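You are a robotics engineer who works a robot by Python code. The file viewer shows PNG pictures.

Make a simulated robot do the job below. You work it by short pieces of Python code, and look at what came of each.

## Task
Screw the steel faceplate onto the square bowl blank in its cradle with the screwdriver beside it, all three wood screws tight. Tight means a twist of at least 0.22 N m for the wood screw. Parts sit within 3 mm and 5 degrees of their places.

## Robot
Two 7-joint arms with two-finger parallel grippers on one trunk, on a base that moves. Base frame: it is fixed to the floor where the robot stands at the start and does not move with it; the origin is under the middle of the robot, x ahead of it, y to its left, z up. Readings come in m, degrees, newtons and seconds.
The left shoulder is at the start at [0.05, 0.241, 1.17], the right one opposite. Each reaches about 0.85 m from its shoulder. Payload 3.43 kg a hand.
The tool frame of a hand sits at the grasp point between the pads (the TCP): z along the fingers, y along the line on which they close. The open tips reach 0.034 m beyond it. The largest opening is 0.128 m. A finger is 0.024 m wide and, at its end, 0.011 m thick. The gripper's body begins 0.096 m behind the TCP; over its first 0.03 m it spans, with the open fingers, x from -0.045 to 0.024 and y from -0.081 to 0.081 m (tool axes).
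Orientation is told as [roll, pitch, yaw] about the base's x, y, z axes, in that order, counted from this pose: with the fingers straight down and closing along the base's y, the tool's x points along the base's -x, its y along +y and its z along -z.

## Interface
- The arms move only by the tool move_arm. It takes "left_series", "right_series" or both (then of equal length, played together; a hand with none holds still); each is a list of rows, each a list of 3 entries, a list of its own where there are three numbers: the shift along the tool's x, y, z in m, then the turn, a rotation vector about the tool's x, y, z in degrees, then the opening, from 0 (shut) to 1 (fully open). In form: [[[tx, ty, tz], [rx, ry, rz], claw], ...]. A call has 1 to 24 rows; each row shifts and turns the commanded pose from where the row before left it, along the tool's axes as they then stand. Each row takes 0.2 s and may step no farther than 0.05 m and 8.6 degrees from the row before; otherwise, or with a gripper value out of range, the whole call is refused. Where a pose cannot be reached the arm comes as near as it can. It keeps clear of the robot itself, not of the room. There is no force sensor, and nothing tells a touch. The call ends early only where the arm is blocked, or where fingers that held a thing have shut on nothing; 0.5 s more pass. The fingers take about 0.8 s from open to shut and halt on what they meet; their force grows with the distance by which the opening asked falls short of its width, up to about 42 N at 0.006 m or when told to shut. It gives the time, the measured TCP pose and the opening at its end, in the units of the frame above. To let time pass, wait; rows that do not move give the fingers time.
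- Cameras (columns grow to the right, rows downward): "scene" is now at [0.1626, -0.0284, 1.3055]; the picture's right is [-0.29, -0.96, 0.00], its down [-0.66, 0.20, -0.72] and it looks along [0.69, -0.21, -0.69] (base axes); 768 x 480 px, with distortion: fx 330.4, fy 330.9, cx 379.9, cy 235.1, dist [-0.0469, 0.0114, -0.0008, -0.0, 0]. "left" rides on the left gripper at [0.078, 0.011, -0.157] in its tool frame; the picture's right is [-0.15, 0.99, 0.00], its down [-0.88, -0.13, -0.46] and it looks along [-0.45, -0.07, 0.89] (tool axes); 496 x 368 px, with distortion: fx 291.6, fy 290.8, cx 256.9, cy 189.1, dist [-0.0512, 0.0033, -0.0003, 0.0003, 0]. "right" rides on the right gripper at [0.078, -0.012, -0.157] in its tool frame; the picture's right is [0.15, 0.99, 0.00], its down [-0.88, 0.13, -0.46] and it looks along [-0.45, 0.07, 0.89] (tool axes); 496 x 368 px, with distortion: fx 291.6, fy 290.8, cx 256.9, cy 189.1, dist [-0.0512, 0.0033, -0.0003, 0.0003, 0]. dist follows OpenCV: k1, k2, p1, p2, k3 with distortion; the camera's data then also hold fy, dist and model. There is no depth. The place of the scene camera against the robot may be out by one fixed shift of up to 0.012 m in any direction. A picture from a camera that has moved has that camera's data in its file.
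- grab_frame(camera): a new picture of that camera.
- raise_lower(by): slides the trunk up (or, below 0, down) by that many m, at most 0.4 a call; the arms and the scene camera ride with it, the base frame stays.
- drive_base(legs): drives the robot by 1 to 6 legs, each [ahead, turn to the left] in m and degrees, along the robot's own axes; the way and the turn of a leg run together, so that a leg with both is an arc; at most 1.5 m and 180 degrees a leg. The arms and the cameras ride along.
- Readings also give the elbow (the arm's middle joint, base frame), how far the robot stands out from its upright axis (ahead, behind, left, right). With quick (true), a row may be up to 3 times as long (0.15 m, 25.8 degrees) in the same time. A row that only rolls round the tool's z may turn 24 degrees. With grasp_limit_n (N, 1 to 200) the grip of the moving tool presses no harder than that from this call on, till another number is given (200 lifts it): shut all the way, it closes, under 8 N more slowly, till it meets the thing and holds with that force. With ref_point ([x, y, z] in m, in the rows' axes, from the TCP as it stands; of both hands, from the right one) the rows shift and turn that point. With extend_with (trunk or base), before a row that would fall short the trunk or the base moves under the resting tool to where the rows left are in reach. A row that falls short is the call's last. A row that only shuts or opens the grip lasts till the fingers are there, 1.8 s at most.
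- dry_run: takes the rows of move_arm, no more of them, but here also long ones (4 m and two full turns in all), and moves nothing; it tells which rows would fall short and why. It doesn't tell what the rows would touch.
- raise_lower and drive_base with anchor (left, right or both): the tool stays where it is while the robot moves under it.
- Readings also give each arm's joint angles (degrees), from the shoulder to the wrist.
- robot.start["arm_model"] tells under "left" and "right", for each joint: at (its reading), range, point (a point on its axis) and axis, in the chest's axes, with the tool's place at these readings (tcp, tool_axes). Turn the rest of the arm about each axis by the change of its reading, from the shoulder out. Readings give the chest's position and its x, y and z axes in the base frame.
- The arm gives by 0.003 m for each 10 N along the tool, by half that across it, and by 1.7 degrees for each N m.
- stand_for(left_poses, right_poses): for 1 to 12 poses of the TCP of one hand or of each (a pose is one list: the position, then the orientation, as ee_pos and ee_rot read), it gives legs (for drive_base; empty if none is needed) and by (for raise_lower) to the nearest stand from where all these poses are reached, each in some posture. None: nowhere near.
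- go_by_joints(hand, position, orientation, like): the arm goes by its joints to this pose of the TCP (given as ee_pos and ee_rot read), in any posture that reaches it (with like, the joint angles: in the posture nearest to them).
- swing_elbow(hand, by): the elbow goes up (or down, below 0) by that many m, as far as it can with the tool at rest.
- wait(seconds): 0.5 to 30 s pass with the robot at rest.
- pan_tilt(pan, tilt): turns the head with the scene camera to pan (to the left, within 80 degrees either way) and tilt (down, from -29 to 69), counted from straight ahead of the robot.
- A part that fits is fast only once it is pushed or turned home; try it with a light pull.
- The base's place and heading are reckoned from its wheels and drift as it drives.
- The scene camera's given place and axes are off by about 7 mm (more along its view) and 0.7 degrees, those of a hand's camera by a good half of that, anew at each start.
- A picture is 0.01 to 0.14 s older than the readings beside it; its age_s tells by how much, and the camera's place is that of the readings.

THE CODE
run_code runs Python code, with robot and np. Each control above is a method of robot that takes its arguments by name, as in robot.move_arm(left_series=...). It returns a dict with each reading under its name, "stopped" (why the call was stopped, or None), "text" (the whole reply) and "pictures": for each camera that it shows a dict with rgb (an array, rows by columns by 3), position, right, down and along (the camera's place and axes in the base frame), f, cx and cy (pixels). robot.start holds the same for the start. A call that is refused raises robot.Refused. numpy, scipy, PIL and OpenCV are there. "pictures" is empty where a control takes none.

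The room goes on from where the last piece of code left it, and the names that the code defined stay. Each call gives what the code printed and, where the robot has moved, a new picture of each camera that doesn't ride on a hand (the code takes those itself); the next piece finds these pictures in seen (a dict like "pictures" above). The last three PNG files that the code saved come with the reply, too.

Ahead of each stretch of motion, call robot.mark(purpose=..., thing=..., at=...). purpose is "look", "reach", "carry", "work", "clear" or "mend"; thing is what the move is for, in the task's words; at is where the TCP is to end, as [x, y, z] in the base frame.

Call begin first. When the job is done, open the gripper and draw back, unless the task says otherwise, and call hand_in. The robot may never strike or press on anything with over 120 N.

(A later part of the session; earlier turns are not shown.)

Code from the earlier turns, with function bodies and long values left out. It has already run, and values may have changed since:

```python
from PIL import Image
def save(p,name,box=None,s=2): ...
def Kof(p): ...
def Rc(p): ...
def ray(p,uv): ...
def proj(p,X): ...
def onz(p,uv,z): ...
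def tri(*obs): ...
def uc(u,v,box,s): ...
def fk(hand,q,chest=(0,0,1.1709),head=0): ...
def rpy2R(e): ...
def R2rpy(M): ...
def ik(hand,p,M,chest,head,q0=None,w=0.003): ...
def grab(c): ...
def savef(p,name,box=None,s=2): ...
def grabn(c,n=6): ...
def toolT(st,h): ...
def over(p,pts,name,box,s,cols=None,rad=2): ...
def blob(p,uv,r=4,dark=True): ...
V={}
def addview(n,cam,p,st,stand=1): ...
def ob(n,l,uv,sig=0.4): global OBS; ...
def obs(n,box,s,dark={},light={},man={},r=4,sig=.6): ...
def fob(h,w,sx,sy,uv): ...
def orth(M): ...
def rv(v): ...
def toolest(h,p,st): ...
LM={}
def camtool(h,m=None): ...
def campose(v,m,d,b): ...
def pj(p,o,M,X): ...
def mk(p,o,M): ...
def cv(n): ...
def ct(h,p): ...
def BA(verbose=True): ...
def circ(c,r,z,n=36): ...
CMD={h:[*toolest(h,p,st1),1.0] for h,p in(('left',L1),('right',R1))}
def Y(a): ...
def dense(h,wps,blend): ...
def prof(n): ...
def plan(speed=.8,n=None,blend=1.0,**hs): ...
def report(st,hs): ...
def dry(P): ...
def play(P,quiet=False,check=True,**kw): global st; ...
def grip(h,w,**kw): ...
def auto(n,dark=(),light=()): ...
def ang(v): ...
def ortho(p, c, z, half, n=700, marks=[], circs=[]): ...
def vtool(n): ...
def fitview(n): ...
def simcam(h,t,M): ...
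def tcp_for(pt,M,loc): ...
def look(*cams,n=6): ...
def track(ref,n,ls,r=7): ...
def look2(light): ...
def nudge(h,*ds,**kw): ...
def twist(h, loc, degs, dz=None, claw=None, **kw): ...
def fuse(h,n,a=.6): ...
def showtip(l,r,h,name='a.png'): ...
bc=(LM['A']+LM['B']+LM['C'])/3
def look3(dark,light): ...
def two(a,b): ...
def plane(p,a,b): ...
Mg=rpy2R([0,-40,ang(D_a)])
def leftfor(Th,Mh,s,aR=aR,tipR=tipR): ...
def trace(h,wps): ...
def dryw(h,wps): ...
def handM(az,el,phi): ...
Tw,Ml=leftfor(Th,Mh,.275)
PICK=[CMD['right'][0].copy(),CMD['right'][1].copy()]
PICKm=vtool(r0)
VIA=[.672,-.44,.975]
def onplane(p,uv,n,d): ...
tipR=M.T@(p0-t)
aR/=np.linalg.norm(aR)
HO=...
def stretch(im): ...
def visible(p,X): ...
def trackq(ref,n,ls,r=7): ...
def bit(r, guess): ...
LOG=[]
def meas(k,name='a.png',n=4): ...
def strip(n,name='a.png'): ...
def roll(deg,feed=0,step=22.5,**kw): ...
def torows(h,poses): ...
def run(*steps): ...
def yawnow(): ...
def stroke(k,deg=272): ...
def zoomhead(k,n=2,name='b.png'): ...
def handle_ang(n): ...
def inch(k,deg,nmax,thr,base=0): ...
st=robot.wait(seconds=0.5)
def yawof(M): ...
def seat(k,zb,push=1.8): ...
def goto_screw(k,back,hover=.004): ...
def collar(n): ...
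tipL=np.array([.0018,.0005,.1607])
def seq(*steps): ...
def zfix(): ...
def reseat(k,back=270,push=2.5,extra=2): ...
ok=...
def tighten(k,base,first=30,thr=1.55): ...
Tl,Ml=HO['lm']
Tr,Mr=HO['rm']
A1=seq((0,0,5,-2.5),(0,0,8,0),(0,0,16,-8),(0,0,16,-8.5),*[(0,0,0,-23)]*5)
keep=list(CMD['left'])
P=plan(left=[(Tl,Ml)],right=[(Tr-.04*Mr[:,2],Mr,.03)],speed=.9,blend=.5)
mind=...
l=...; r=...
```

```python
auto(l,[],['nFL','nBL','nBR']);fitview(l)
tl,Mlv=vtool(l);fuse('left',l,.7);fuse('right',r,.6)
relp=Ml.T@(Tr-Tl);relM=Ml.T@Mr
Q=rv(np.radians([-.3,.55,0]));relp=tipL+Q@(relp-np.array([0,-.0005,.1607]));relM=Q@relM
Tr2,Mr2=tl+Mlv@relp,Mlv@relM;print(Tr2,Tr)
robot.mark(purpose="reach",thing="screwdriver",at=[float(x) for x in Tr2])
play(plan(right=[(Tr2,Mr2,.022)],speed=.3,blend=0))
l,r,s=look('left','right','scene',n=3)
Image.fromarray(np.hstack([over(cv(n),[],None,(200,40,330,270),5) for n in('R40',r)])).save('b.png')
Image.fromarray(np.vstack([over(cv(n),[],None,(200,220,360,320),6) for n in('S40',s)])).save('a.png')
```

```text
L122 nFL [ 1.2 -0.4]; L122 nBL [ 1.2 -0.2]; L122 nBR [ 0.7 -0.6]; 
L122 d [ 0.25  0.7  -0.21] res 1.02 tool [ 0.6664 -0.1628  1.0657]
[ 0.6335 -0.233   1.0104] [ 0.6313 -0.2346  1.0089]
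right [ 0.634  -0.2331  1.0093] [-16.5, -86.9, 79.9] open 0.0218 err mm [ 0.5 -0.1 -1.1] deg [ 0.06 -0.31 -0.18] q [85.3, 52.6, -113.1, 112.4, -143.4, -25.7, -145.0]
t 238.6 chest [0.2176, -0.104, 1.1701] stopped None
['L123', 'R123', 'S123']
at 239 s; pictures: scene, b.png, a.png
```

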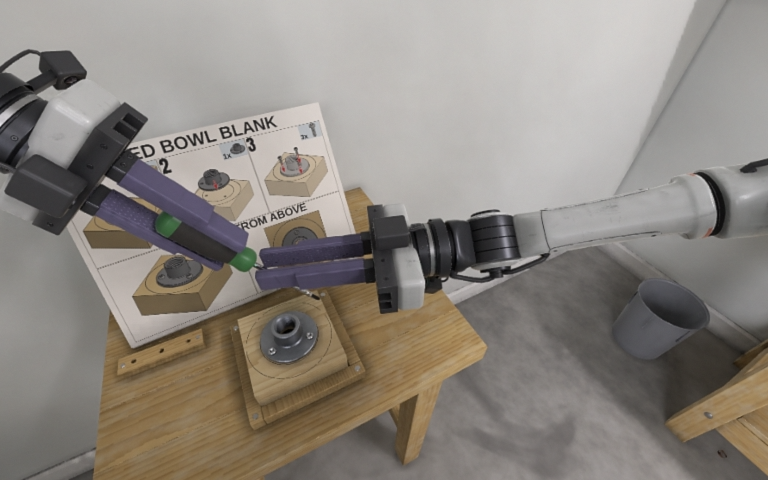

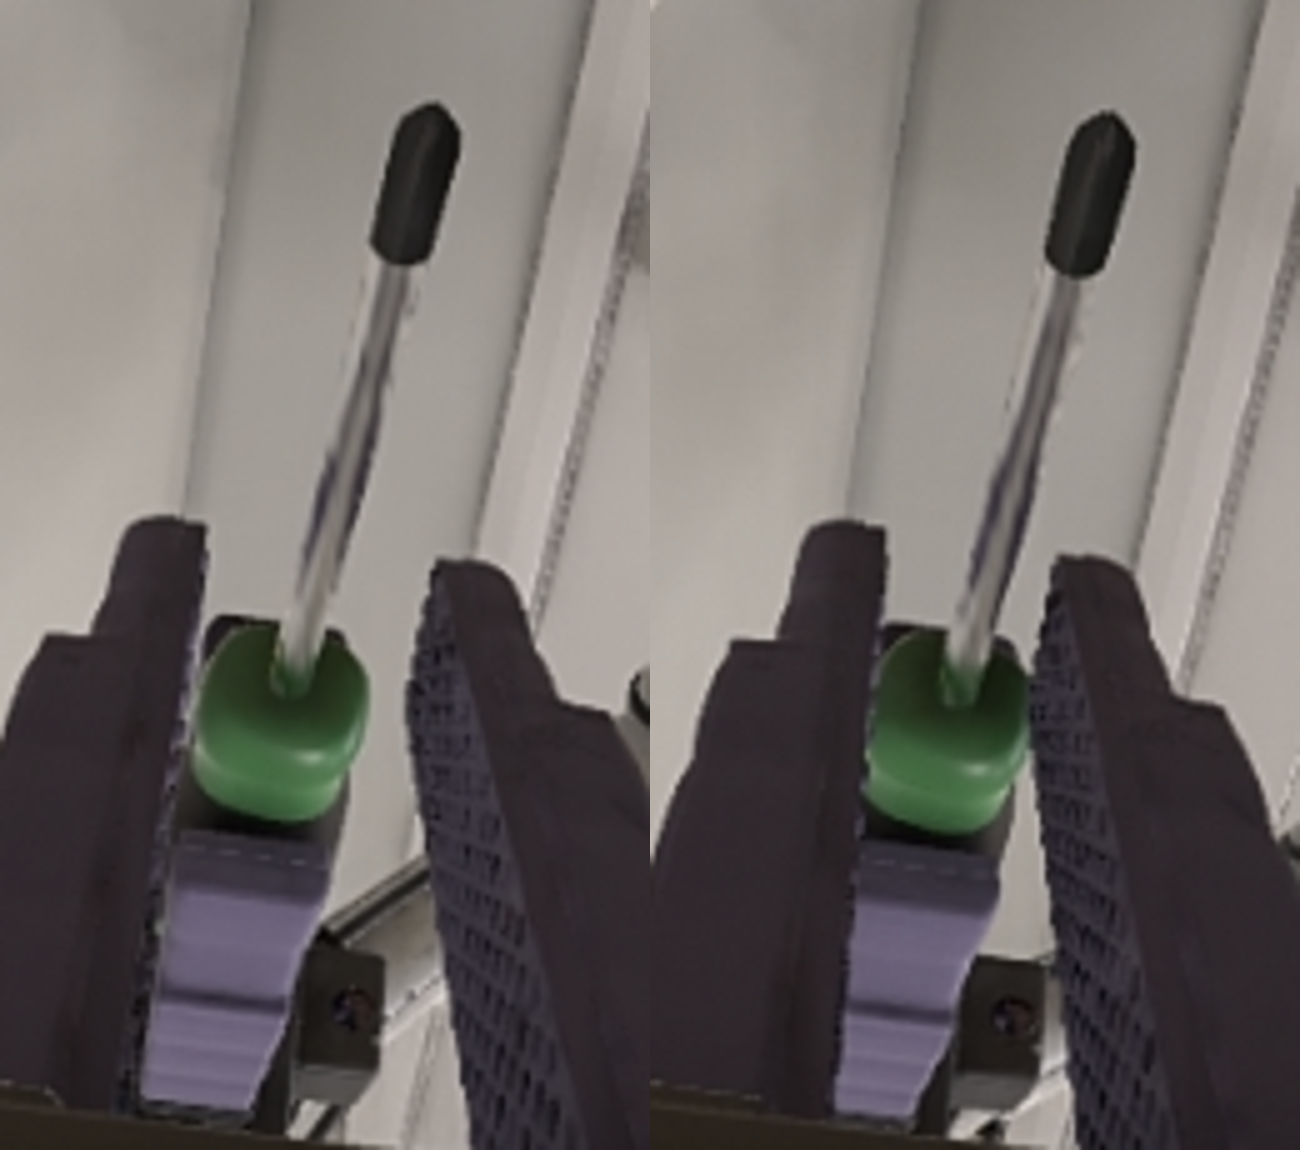

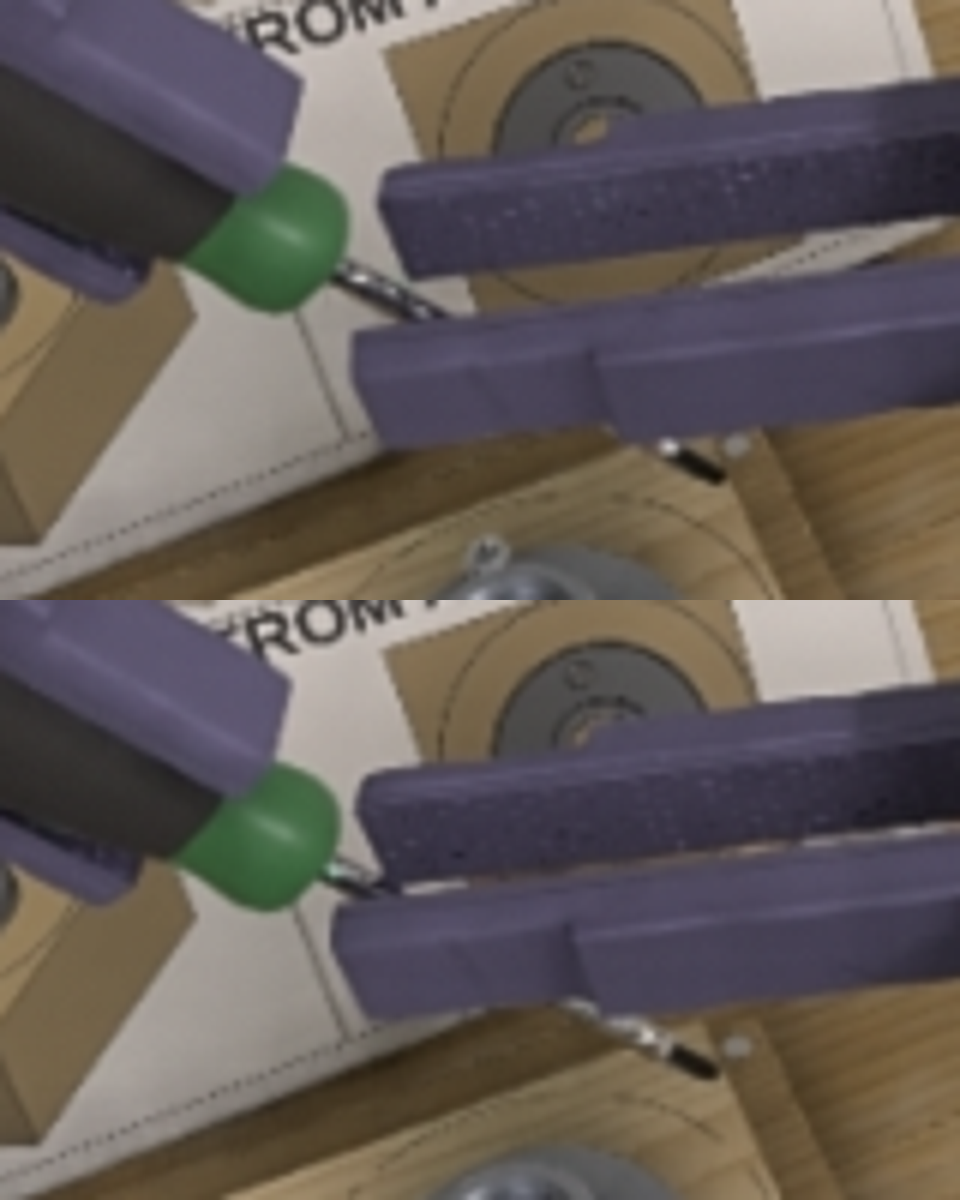

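```python
c,M,_=CMD['right'];c=c+M@[-.0005,.0015,-.0003]
play(dict(right=[(c,M,.018/.128),(c,M,0)]),check=False)
r0,=look('right',n=2)
if .003<st['right_opening']<.007:
    robot.mark(purpose="clear",thing="screwdriver",at=[float(x) for x in Tw])
    grip('left',.052)
    r1,s1_=look('right','scene',n=2)
    Image.fromarray(np.hstack([over(cv(n),[],None,(220,40,310,250),5) for n in('R37',r0,r1)])).save('b.png')
```

```text
right [ 0.6331 -0.2313  1.0113] [-16.7, -86.9, 80.2] open 0.005 err mm [1.1 1.2 0.4] deg [ 0.06 -0.32 -0.08] q [85.2, 52.7, -113.0, 112.7, -143.3, -25.5, -145.1]
t 239.3 chest [0.2177, -0.104, 1.1701] stopped None
['R124']
left [ 0.6664 -0.1637  1.0654] [39.3, 0.3, 153.4] open 0.0518 err mm [ 0.7 -0.2 -0.1] deg [-0.14 -0.01 -0.19] q [108.7, 43.4, -101.1, 97.4, -45.3, 64.9, 34.9]
t 240.1 chest [0.2177, -0.104, 1.1701] stopped None
['R125', 'S125']
at 240 s; pictures: scene, b.png
```

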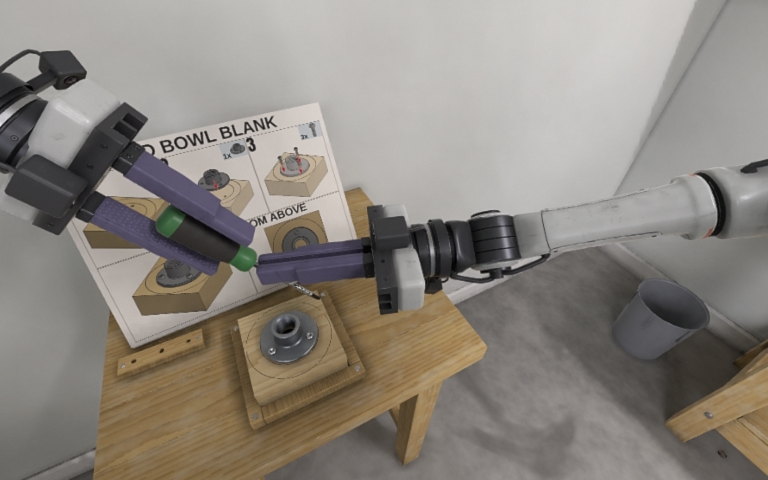

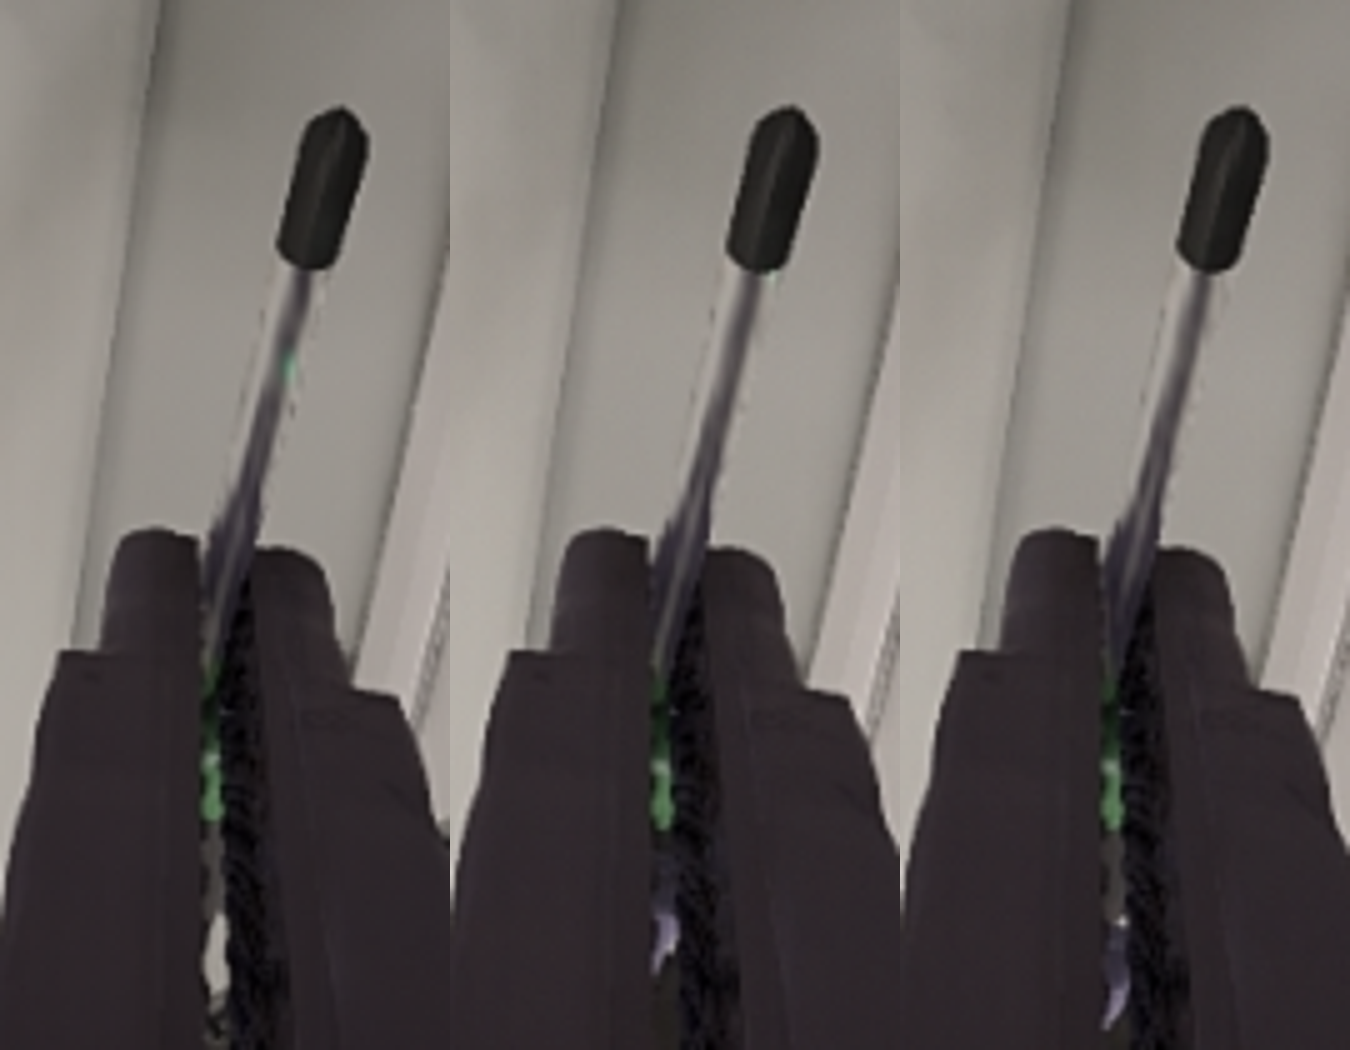

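```python
fuse('right',r1,.6)
cl,Mlc,_=CMD['left']
PL=plan(left=[(cl-.125*Mlc[:,2],None),([.64,.03,1.17],None,.07)],speed=.75,blend=.6)['left']
k=next(i for i,(p,_,_) in enumerate(PL) if (cl-p)@Mlc[:,2]>.10)+1
robot.mark(purpose="carry",thing="screwdriver",at=[float(x) for x in PICKm[0]])
PR=[tuple(CMD['right'])]*k+plan(right=[(VIA,Mg),(PICK[0]+[-.012,.0016,.03],PICK[1]),(PICK[0]+[-.003,.0004,.009],None)],speed=.85,blend=1.2)['right']
PL=PL+[PL[-1]]*(len(PR)-len(PL));print(k,len(PR))
print([(p+M@(tipR+.21*aR)).round(3).tolist() for p,M,_ in PR[-10:]])
play(dict(left=PL,right=PR))
r,=look('right');save(V[r]['p'],'b.png',None,2.5);print(vtool(r)[0],PICKm[0])
```

```text
4 22
[[0.802, -0.35, 1.003], [0.808, -0.382, 0.989], [0.813, -0.414, 0.976], [0.821, -0.444, 0.959], [0.84, -0.458, 0.94], [0.87, -0.461, 0.917], [0.904, -0.462, 0.892], [0.937, -0.463, 0.866], [0.961, -0.464, 0.844], [0.968, -0.465, 0.828]]
left [0.6393 0.0301 1.1698] [39.3, 0.5, 153.4] open 0.071 err mm [-0.7  0.1 -0.2] deg [-0.23 -0.19 -0.19] q [121.7, 70.6, -94.7, 101.3, -38.5, 93.6, 31.0]
right [ 0.8249 -0.4481  0.8429] [0.4, -39.8, -7.7] open 0.005 err mm [-0.2 -1.4 -1.4] deg [ 0.33  0.16 -0.24] q [71.5, 31.4, -87.4, 76.5, -134.0, 50.1, -128.8]
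t 245.5 chest [0.2177, -0.104, 1.1703] stopped None
['R126']
[ 0.8252 -0.4482  0.8437] [ 0.828  -0.4458  0.8348]
at 245 s; pictures: scene, b.png
```

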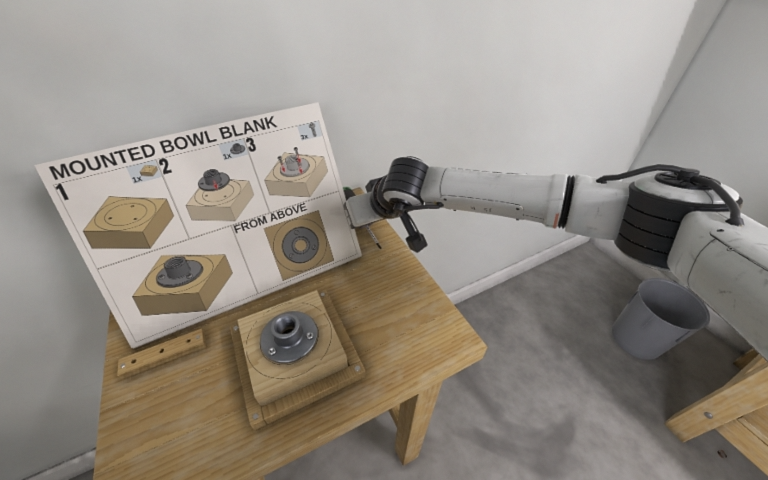

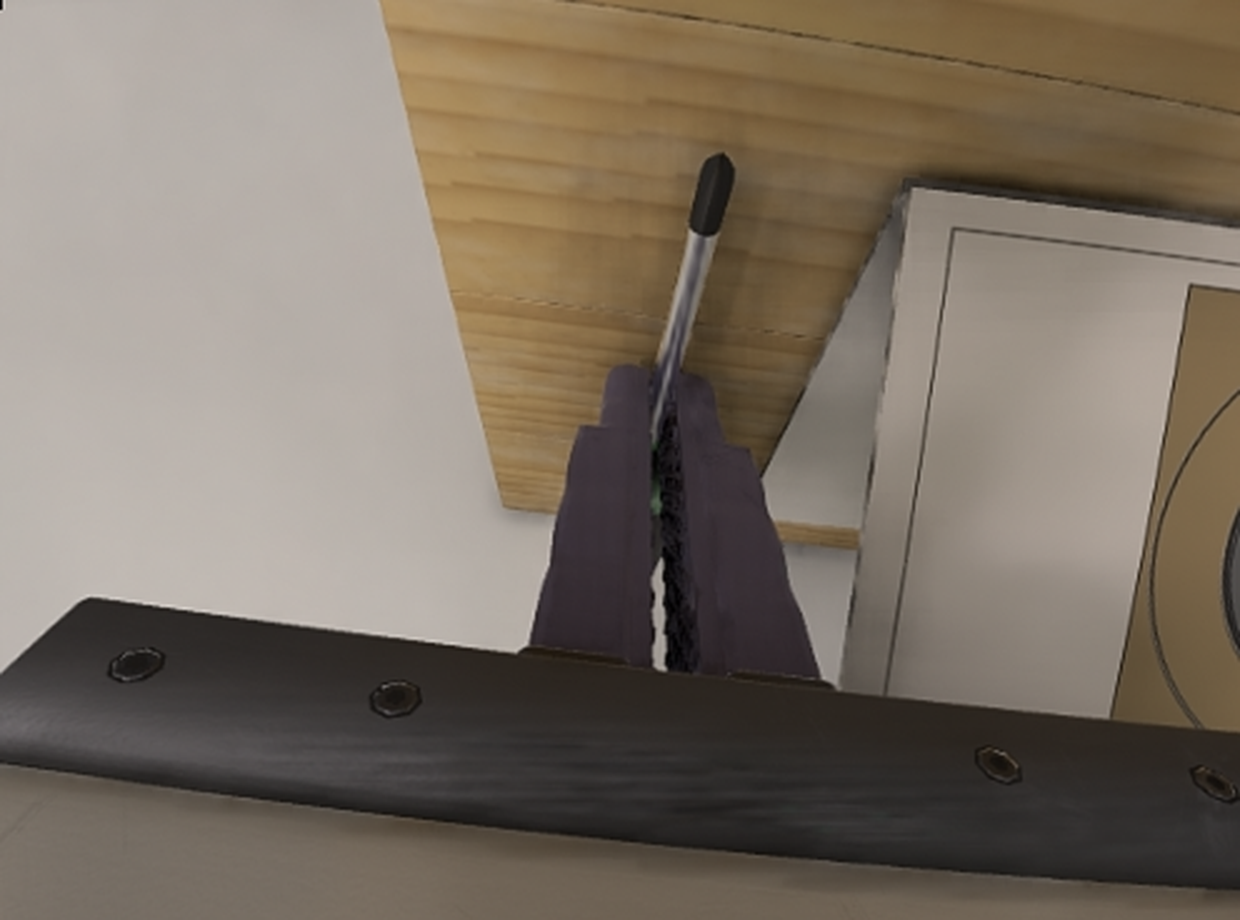

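```python
nudge('right',[1.5,.8,-4],[2.6,1.3,-7],[2.8,1.4,-8.3])
robot.mark(purpose="clear",thing="screwdriver",at=[.64,-.44,.99])
grip('right',.022)
r0,=look('right',n=2);c=CMD['right'][0].copy()
play(plan(right=[(c+[-.025,.003,.035],None),([.64,-.44,.99],rpy2R([0,-35,10]),.07)],speed=.8,blend=.4))
l,r,s=look('left','right','scene')
Image.fromarray(np.hstack([over(cv(n),[],None,(170,40,380,250),3) for n in('R34',r0)])).save('a.png')
save(V[r]['p']['rgb'][::-1,::-1].copy(),'b.png',None,2.5)
Image.fromarray(np.hstack([over(cv(n),[],None,(220,170,400,420),4) for n in('S10',s)])).save('c.png')
```

```text
right [ 0.8268 -0.4474  0.8346] [0.3, -39.8, -7.6] open 0.005 err mm [-1.1 -2.1 -1.4] deg [ 0.25  0.17 -0.2 ] q [70.9, 30.7, -87.6, 75.3, -134.7, 49.3, -128.6]
t 246.2 chest [0.2177, -0.104, 1.1703] stopped None
right [ 0.8275 -0.4475  0.8354] [0.3, -39.8, -7.6] open 0.0221 err mm [-0.4 -2.2 -0.6] deg [ 0.25  0.17 -0.2 ] q [70.8, 30.6, -87.7, 75.2, -134.7, 49.2, -128.6]
t 247.6 chest [0.2176, -0.104, 1.1703] stopped None
['R127']
right [ 0.6409 -0.443   0.99  ] [-0.1, -34.8, 10.0] open 0.07 err mm [ 0.9 -3.   0. ] deg [-0.12  0.18 -0.06] q [86.1, 64.4, -82.7, 122.6, -109.3, 64.9, -143.9]
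t 249.7 chest [0.2177, -0.1039, 1.17] stopped None
['L128', 'R128', 'S128']
at 250 s; pictures: scene, a.png, b.png, c.png
```

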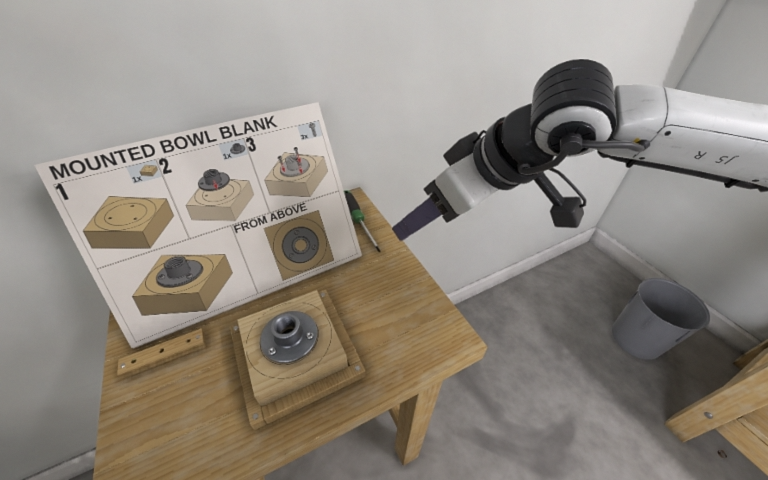

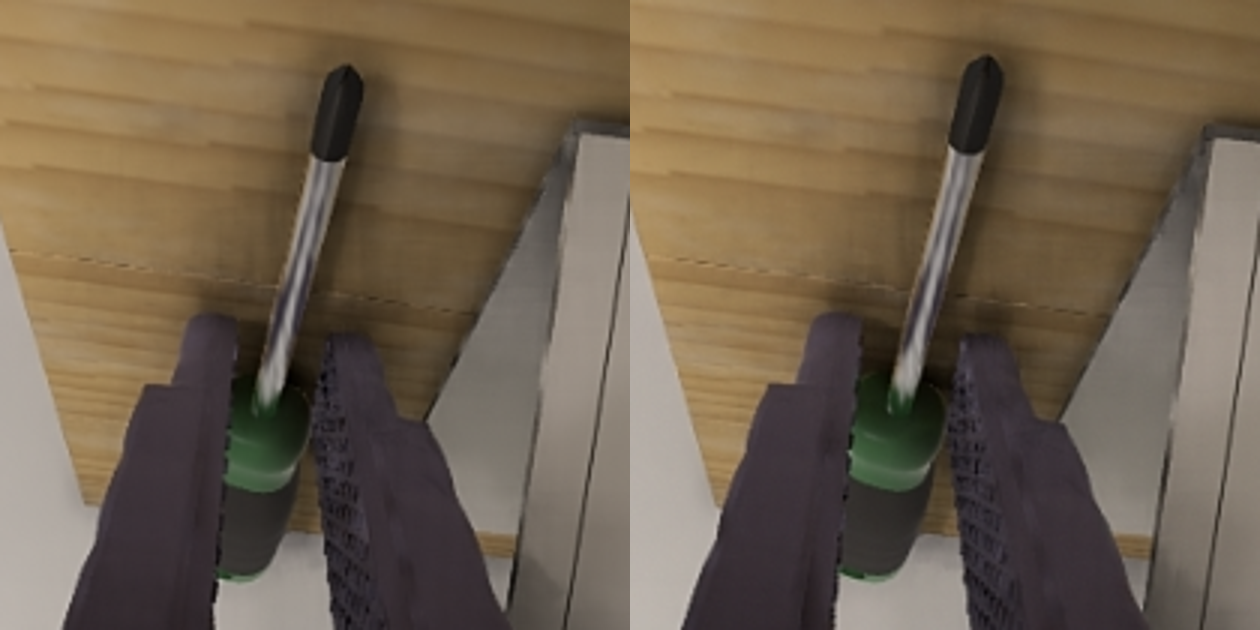

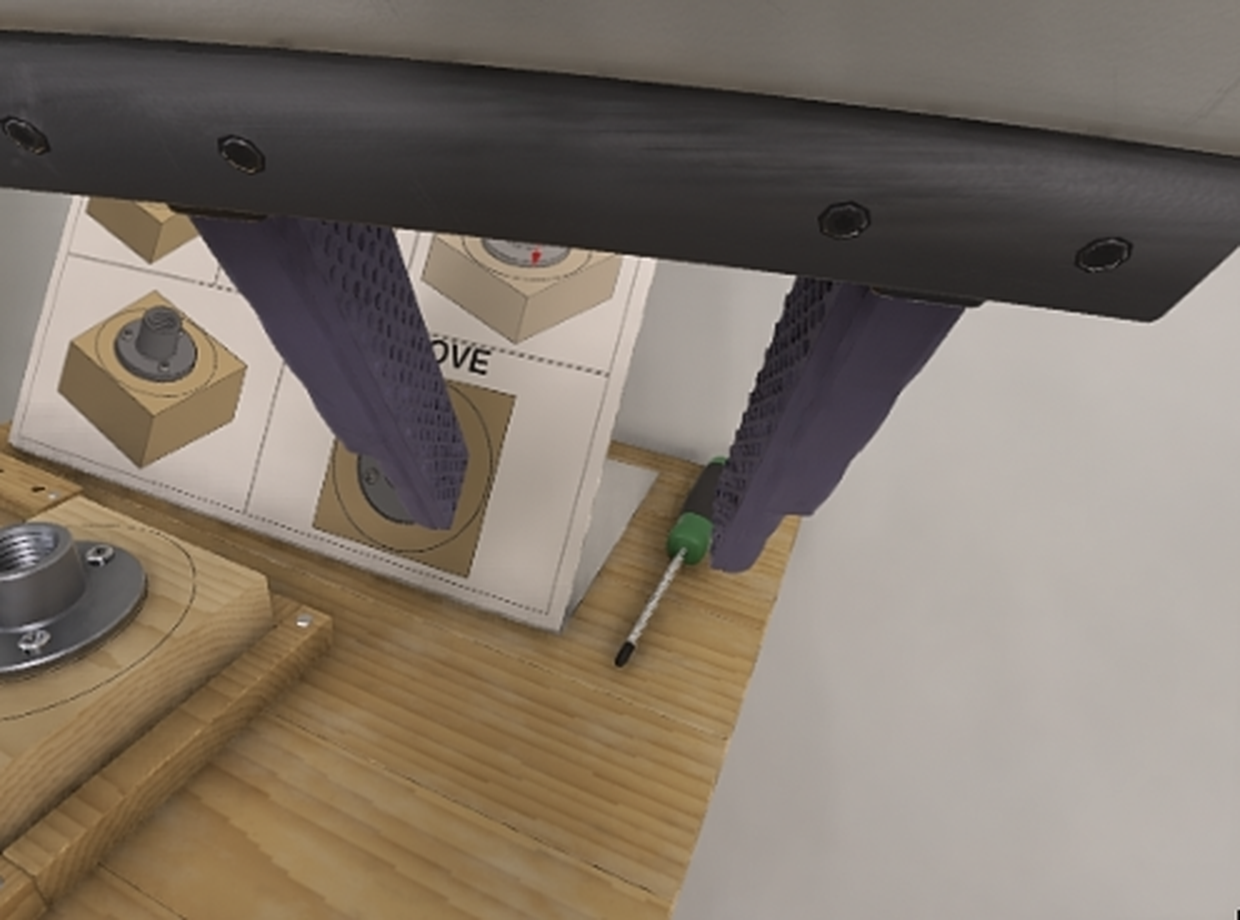

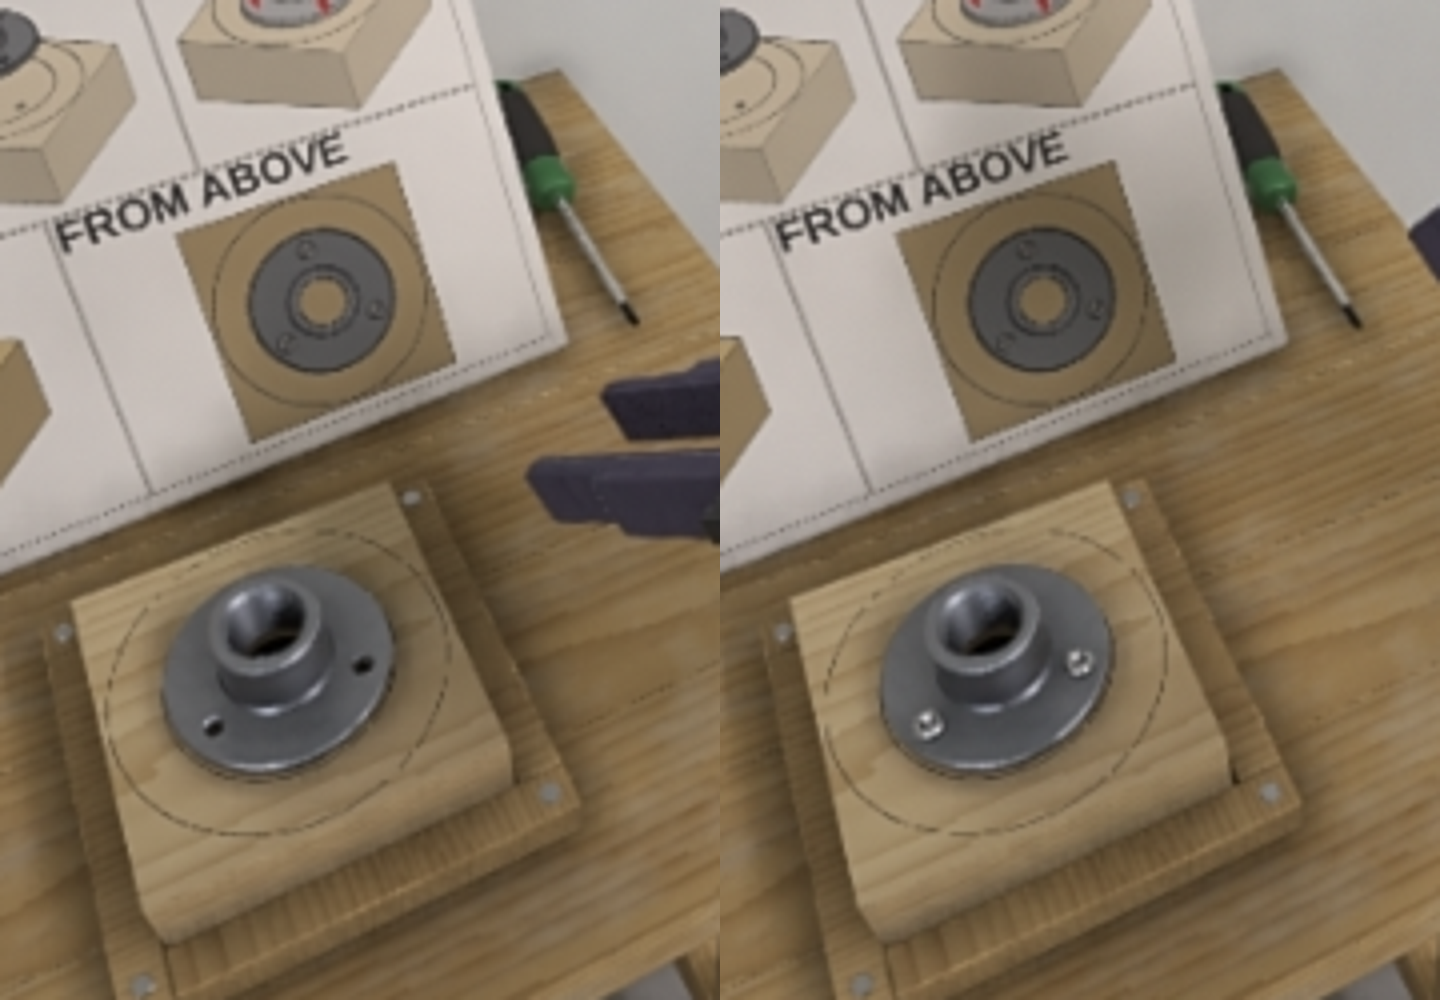

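```python
cs=[(LM[k],.0055) for k in'ABC']+[(bc,.042)]
Image.fromarray(np.hstack([ortho(cv('L122'),bc,.8558,.055,601,circs=cs),ortho(cv('L122'),bc,.8506,.075,601,circs=[(bc,.0623)])])).save('a.png')
print(onz(cv(s),uc(1359-720,327,(220,170),4),.8053),onz(cv('S10'),uc(636,324,(220,170),4),.8053))
```

```text
[ 0.7601 -0.4386  0.8053] [ 0.7629 -0.4388  0.8053]
at 250 s; pictures: a.png
```

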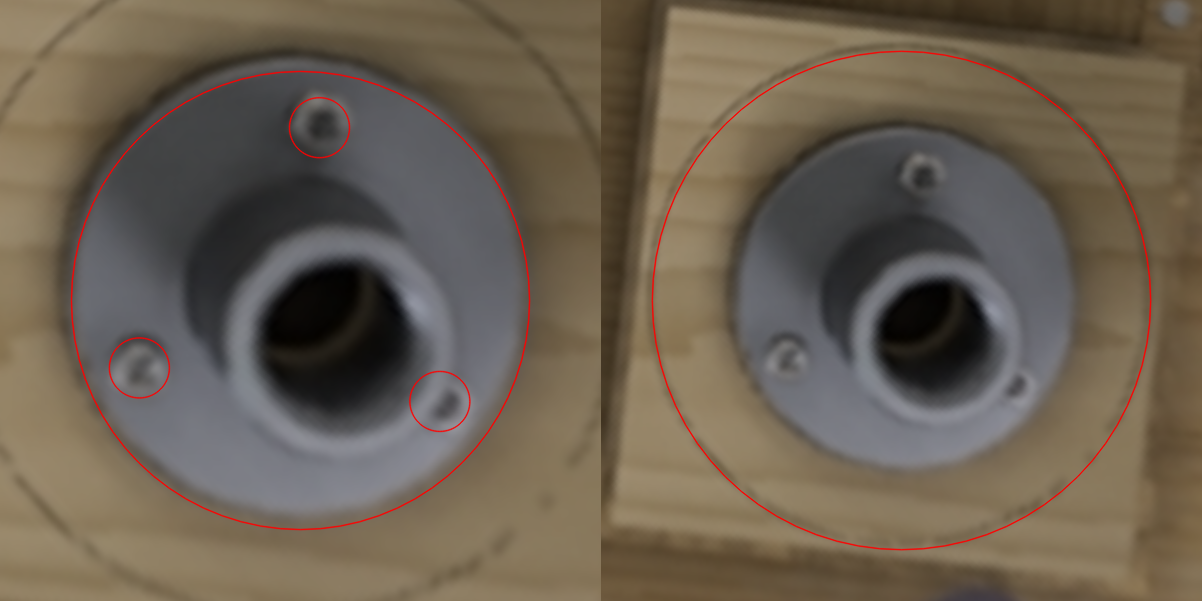

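Request:
hand_in()

```text
Handed in.
```

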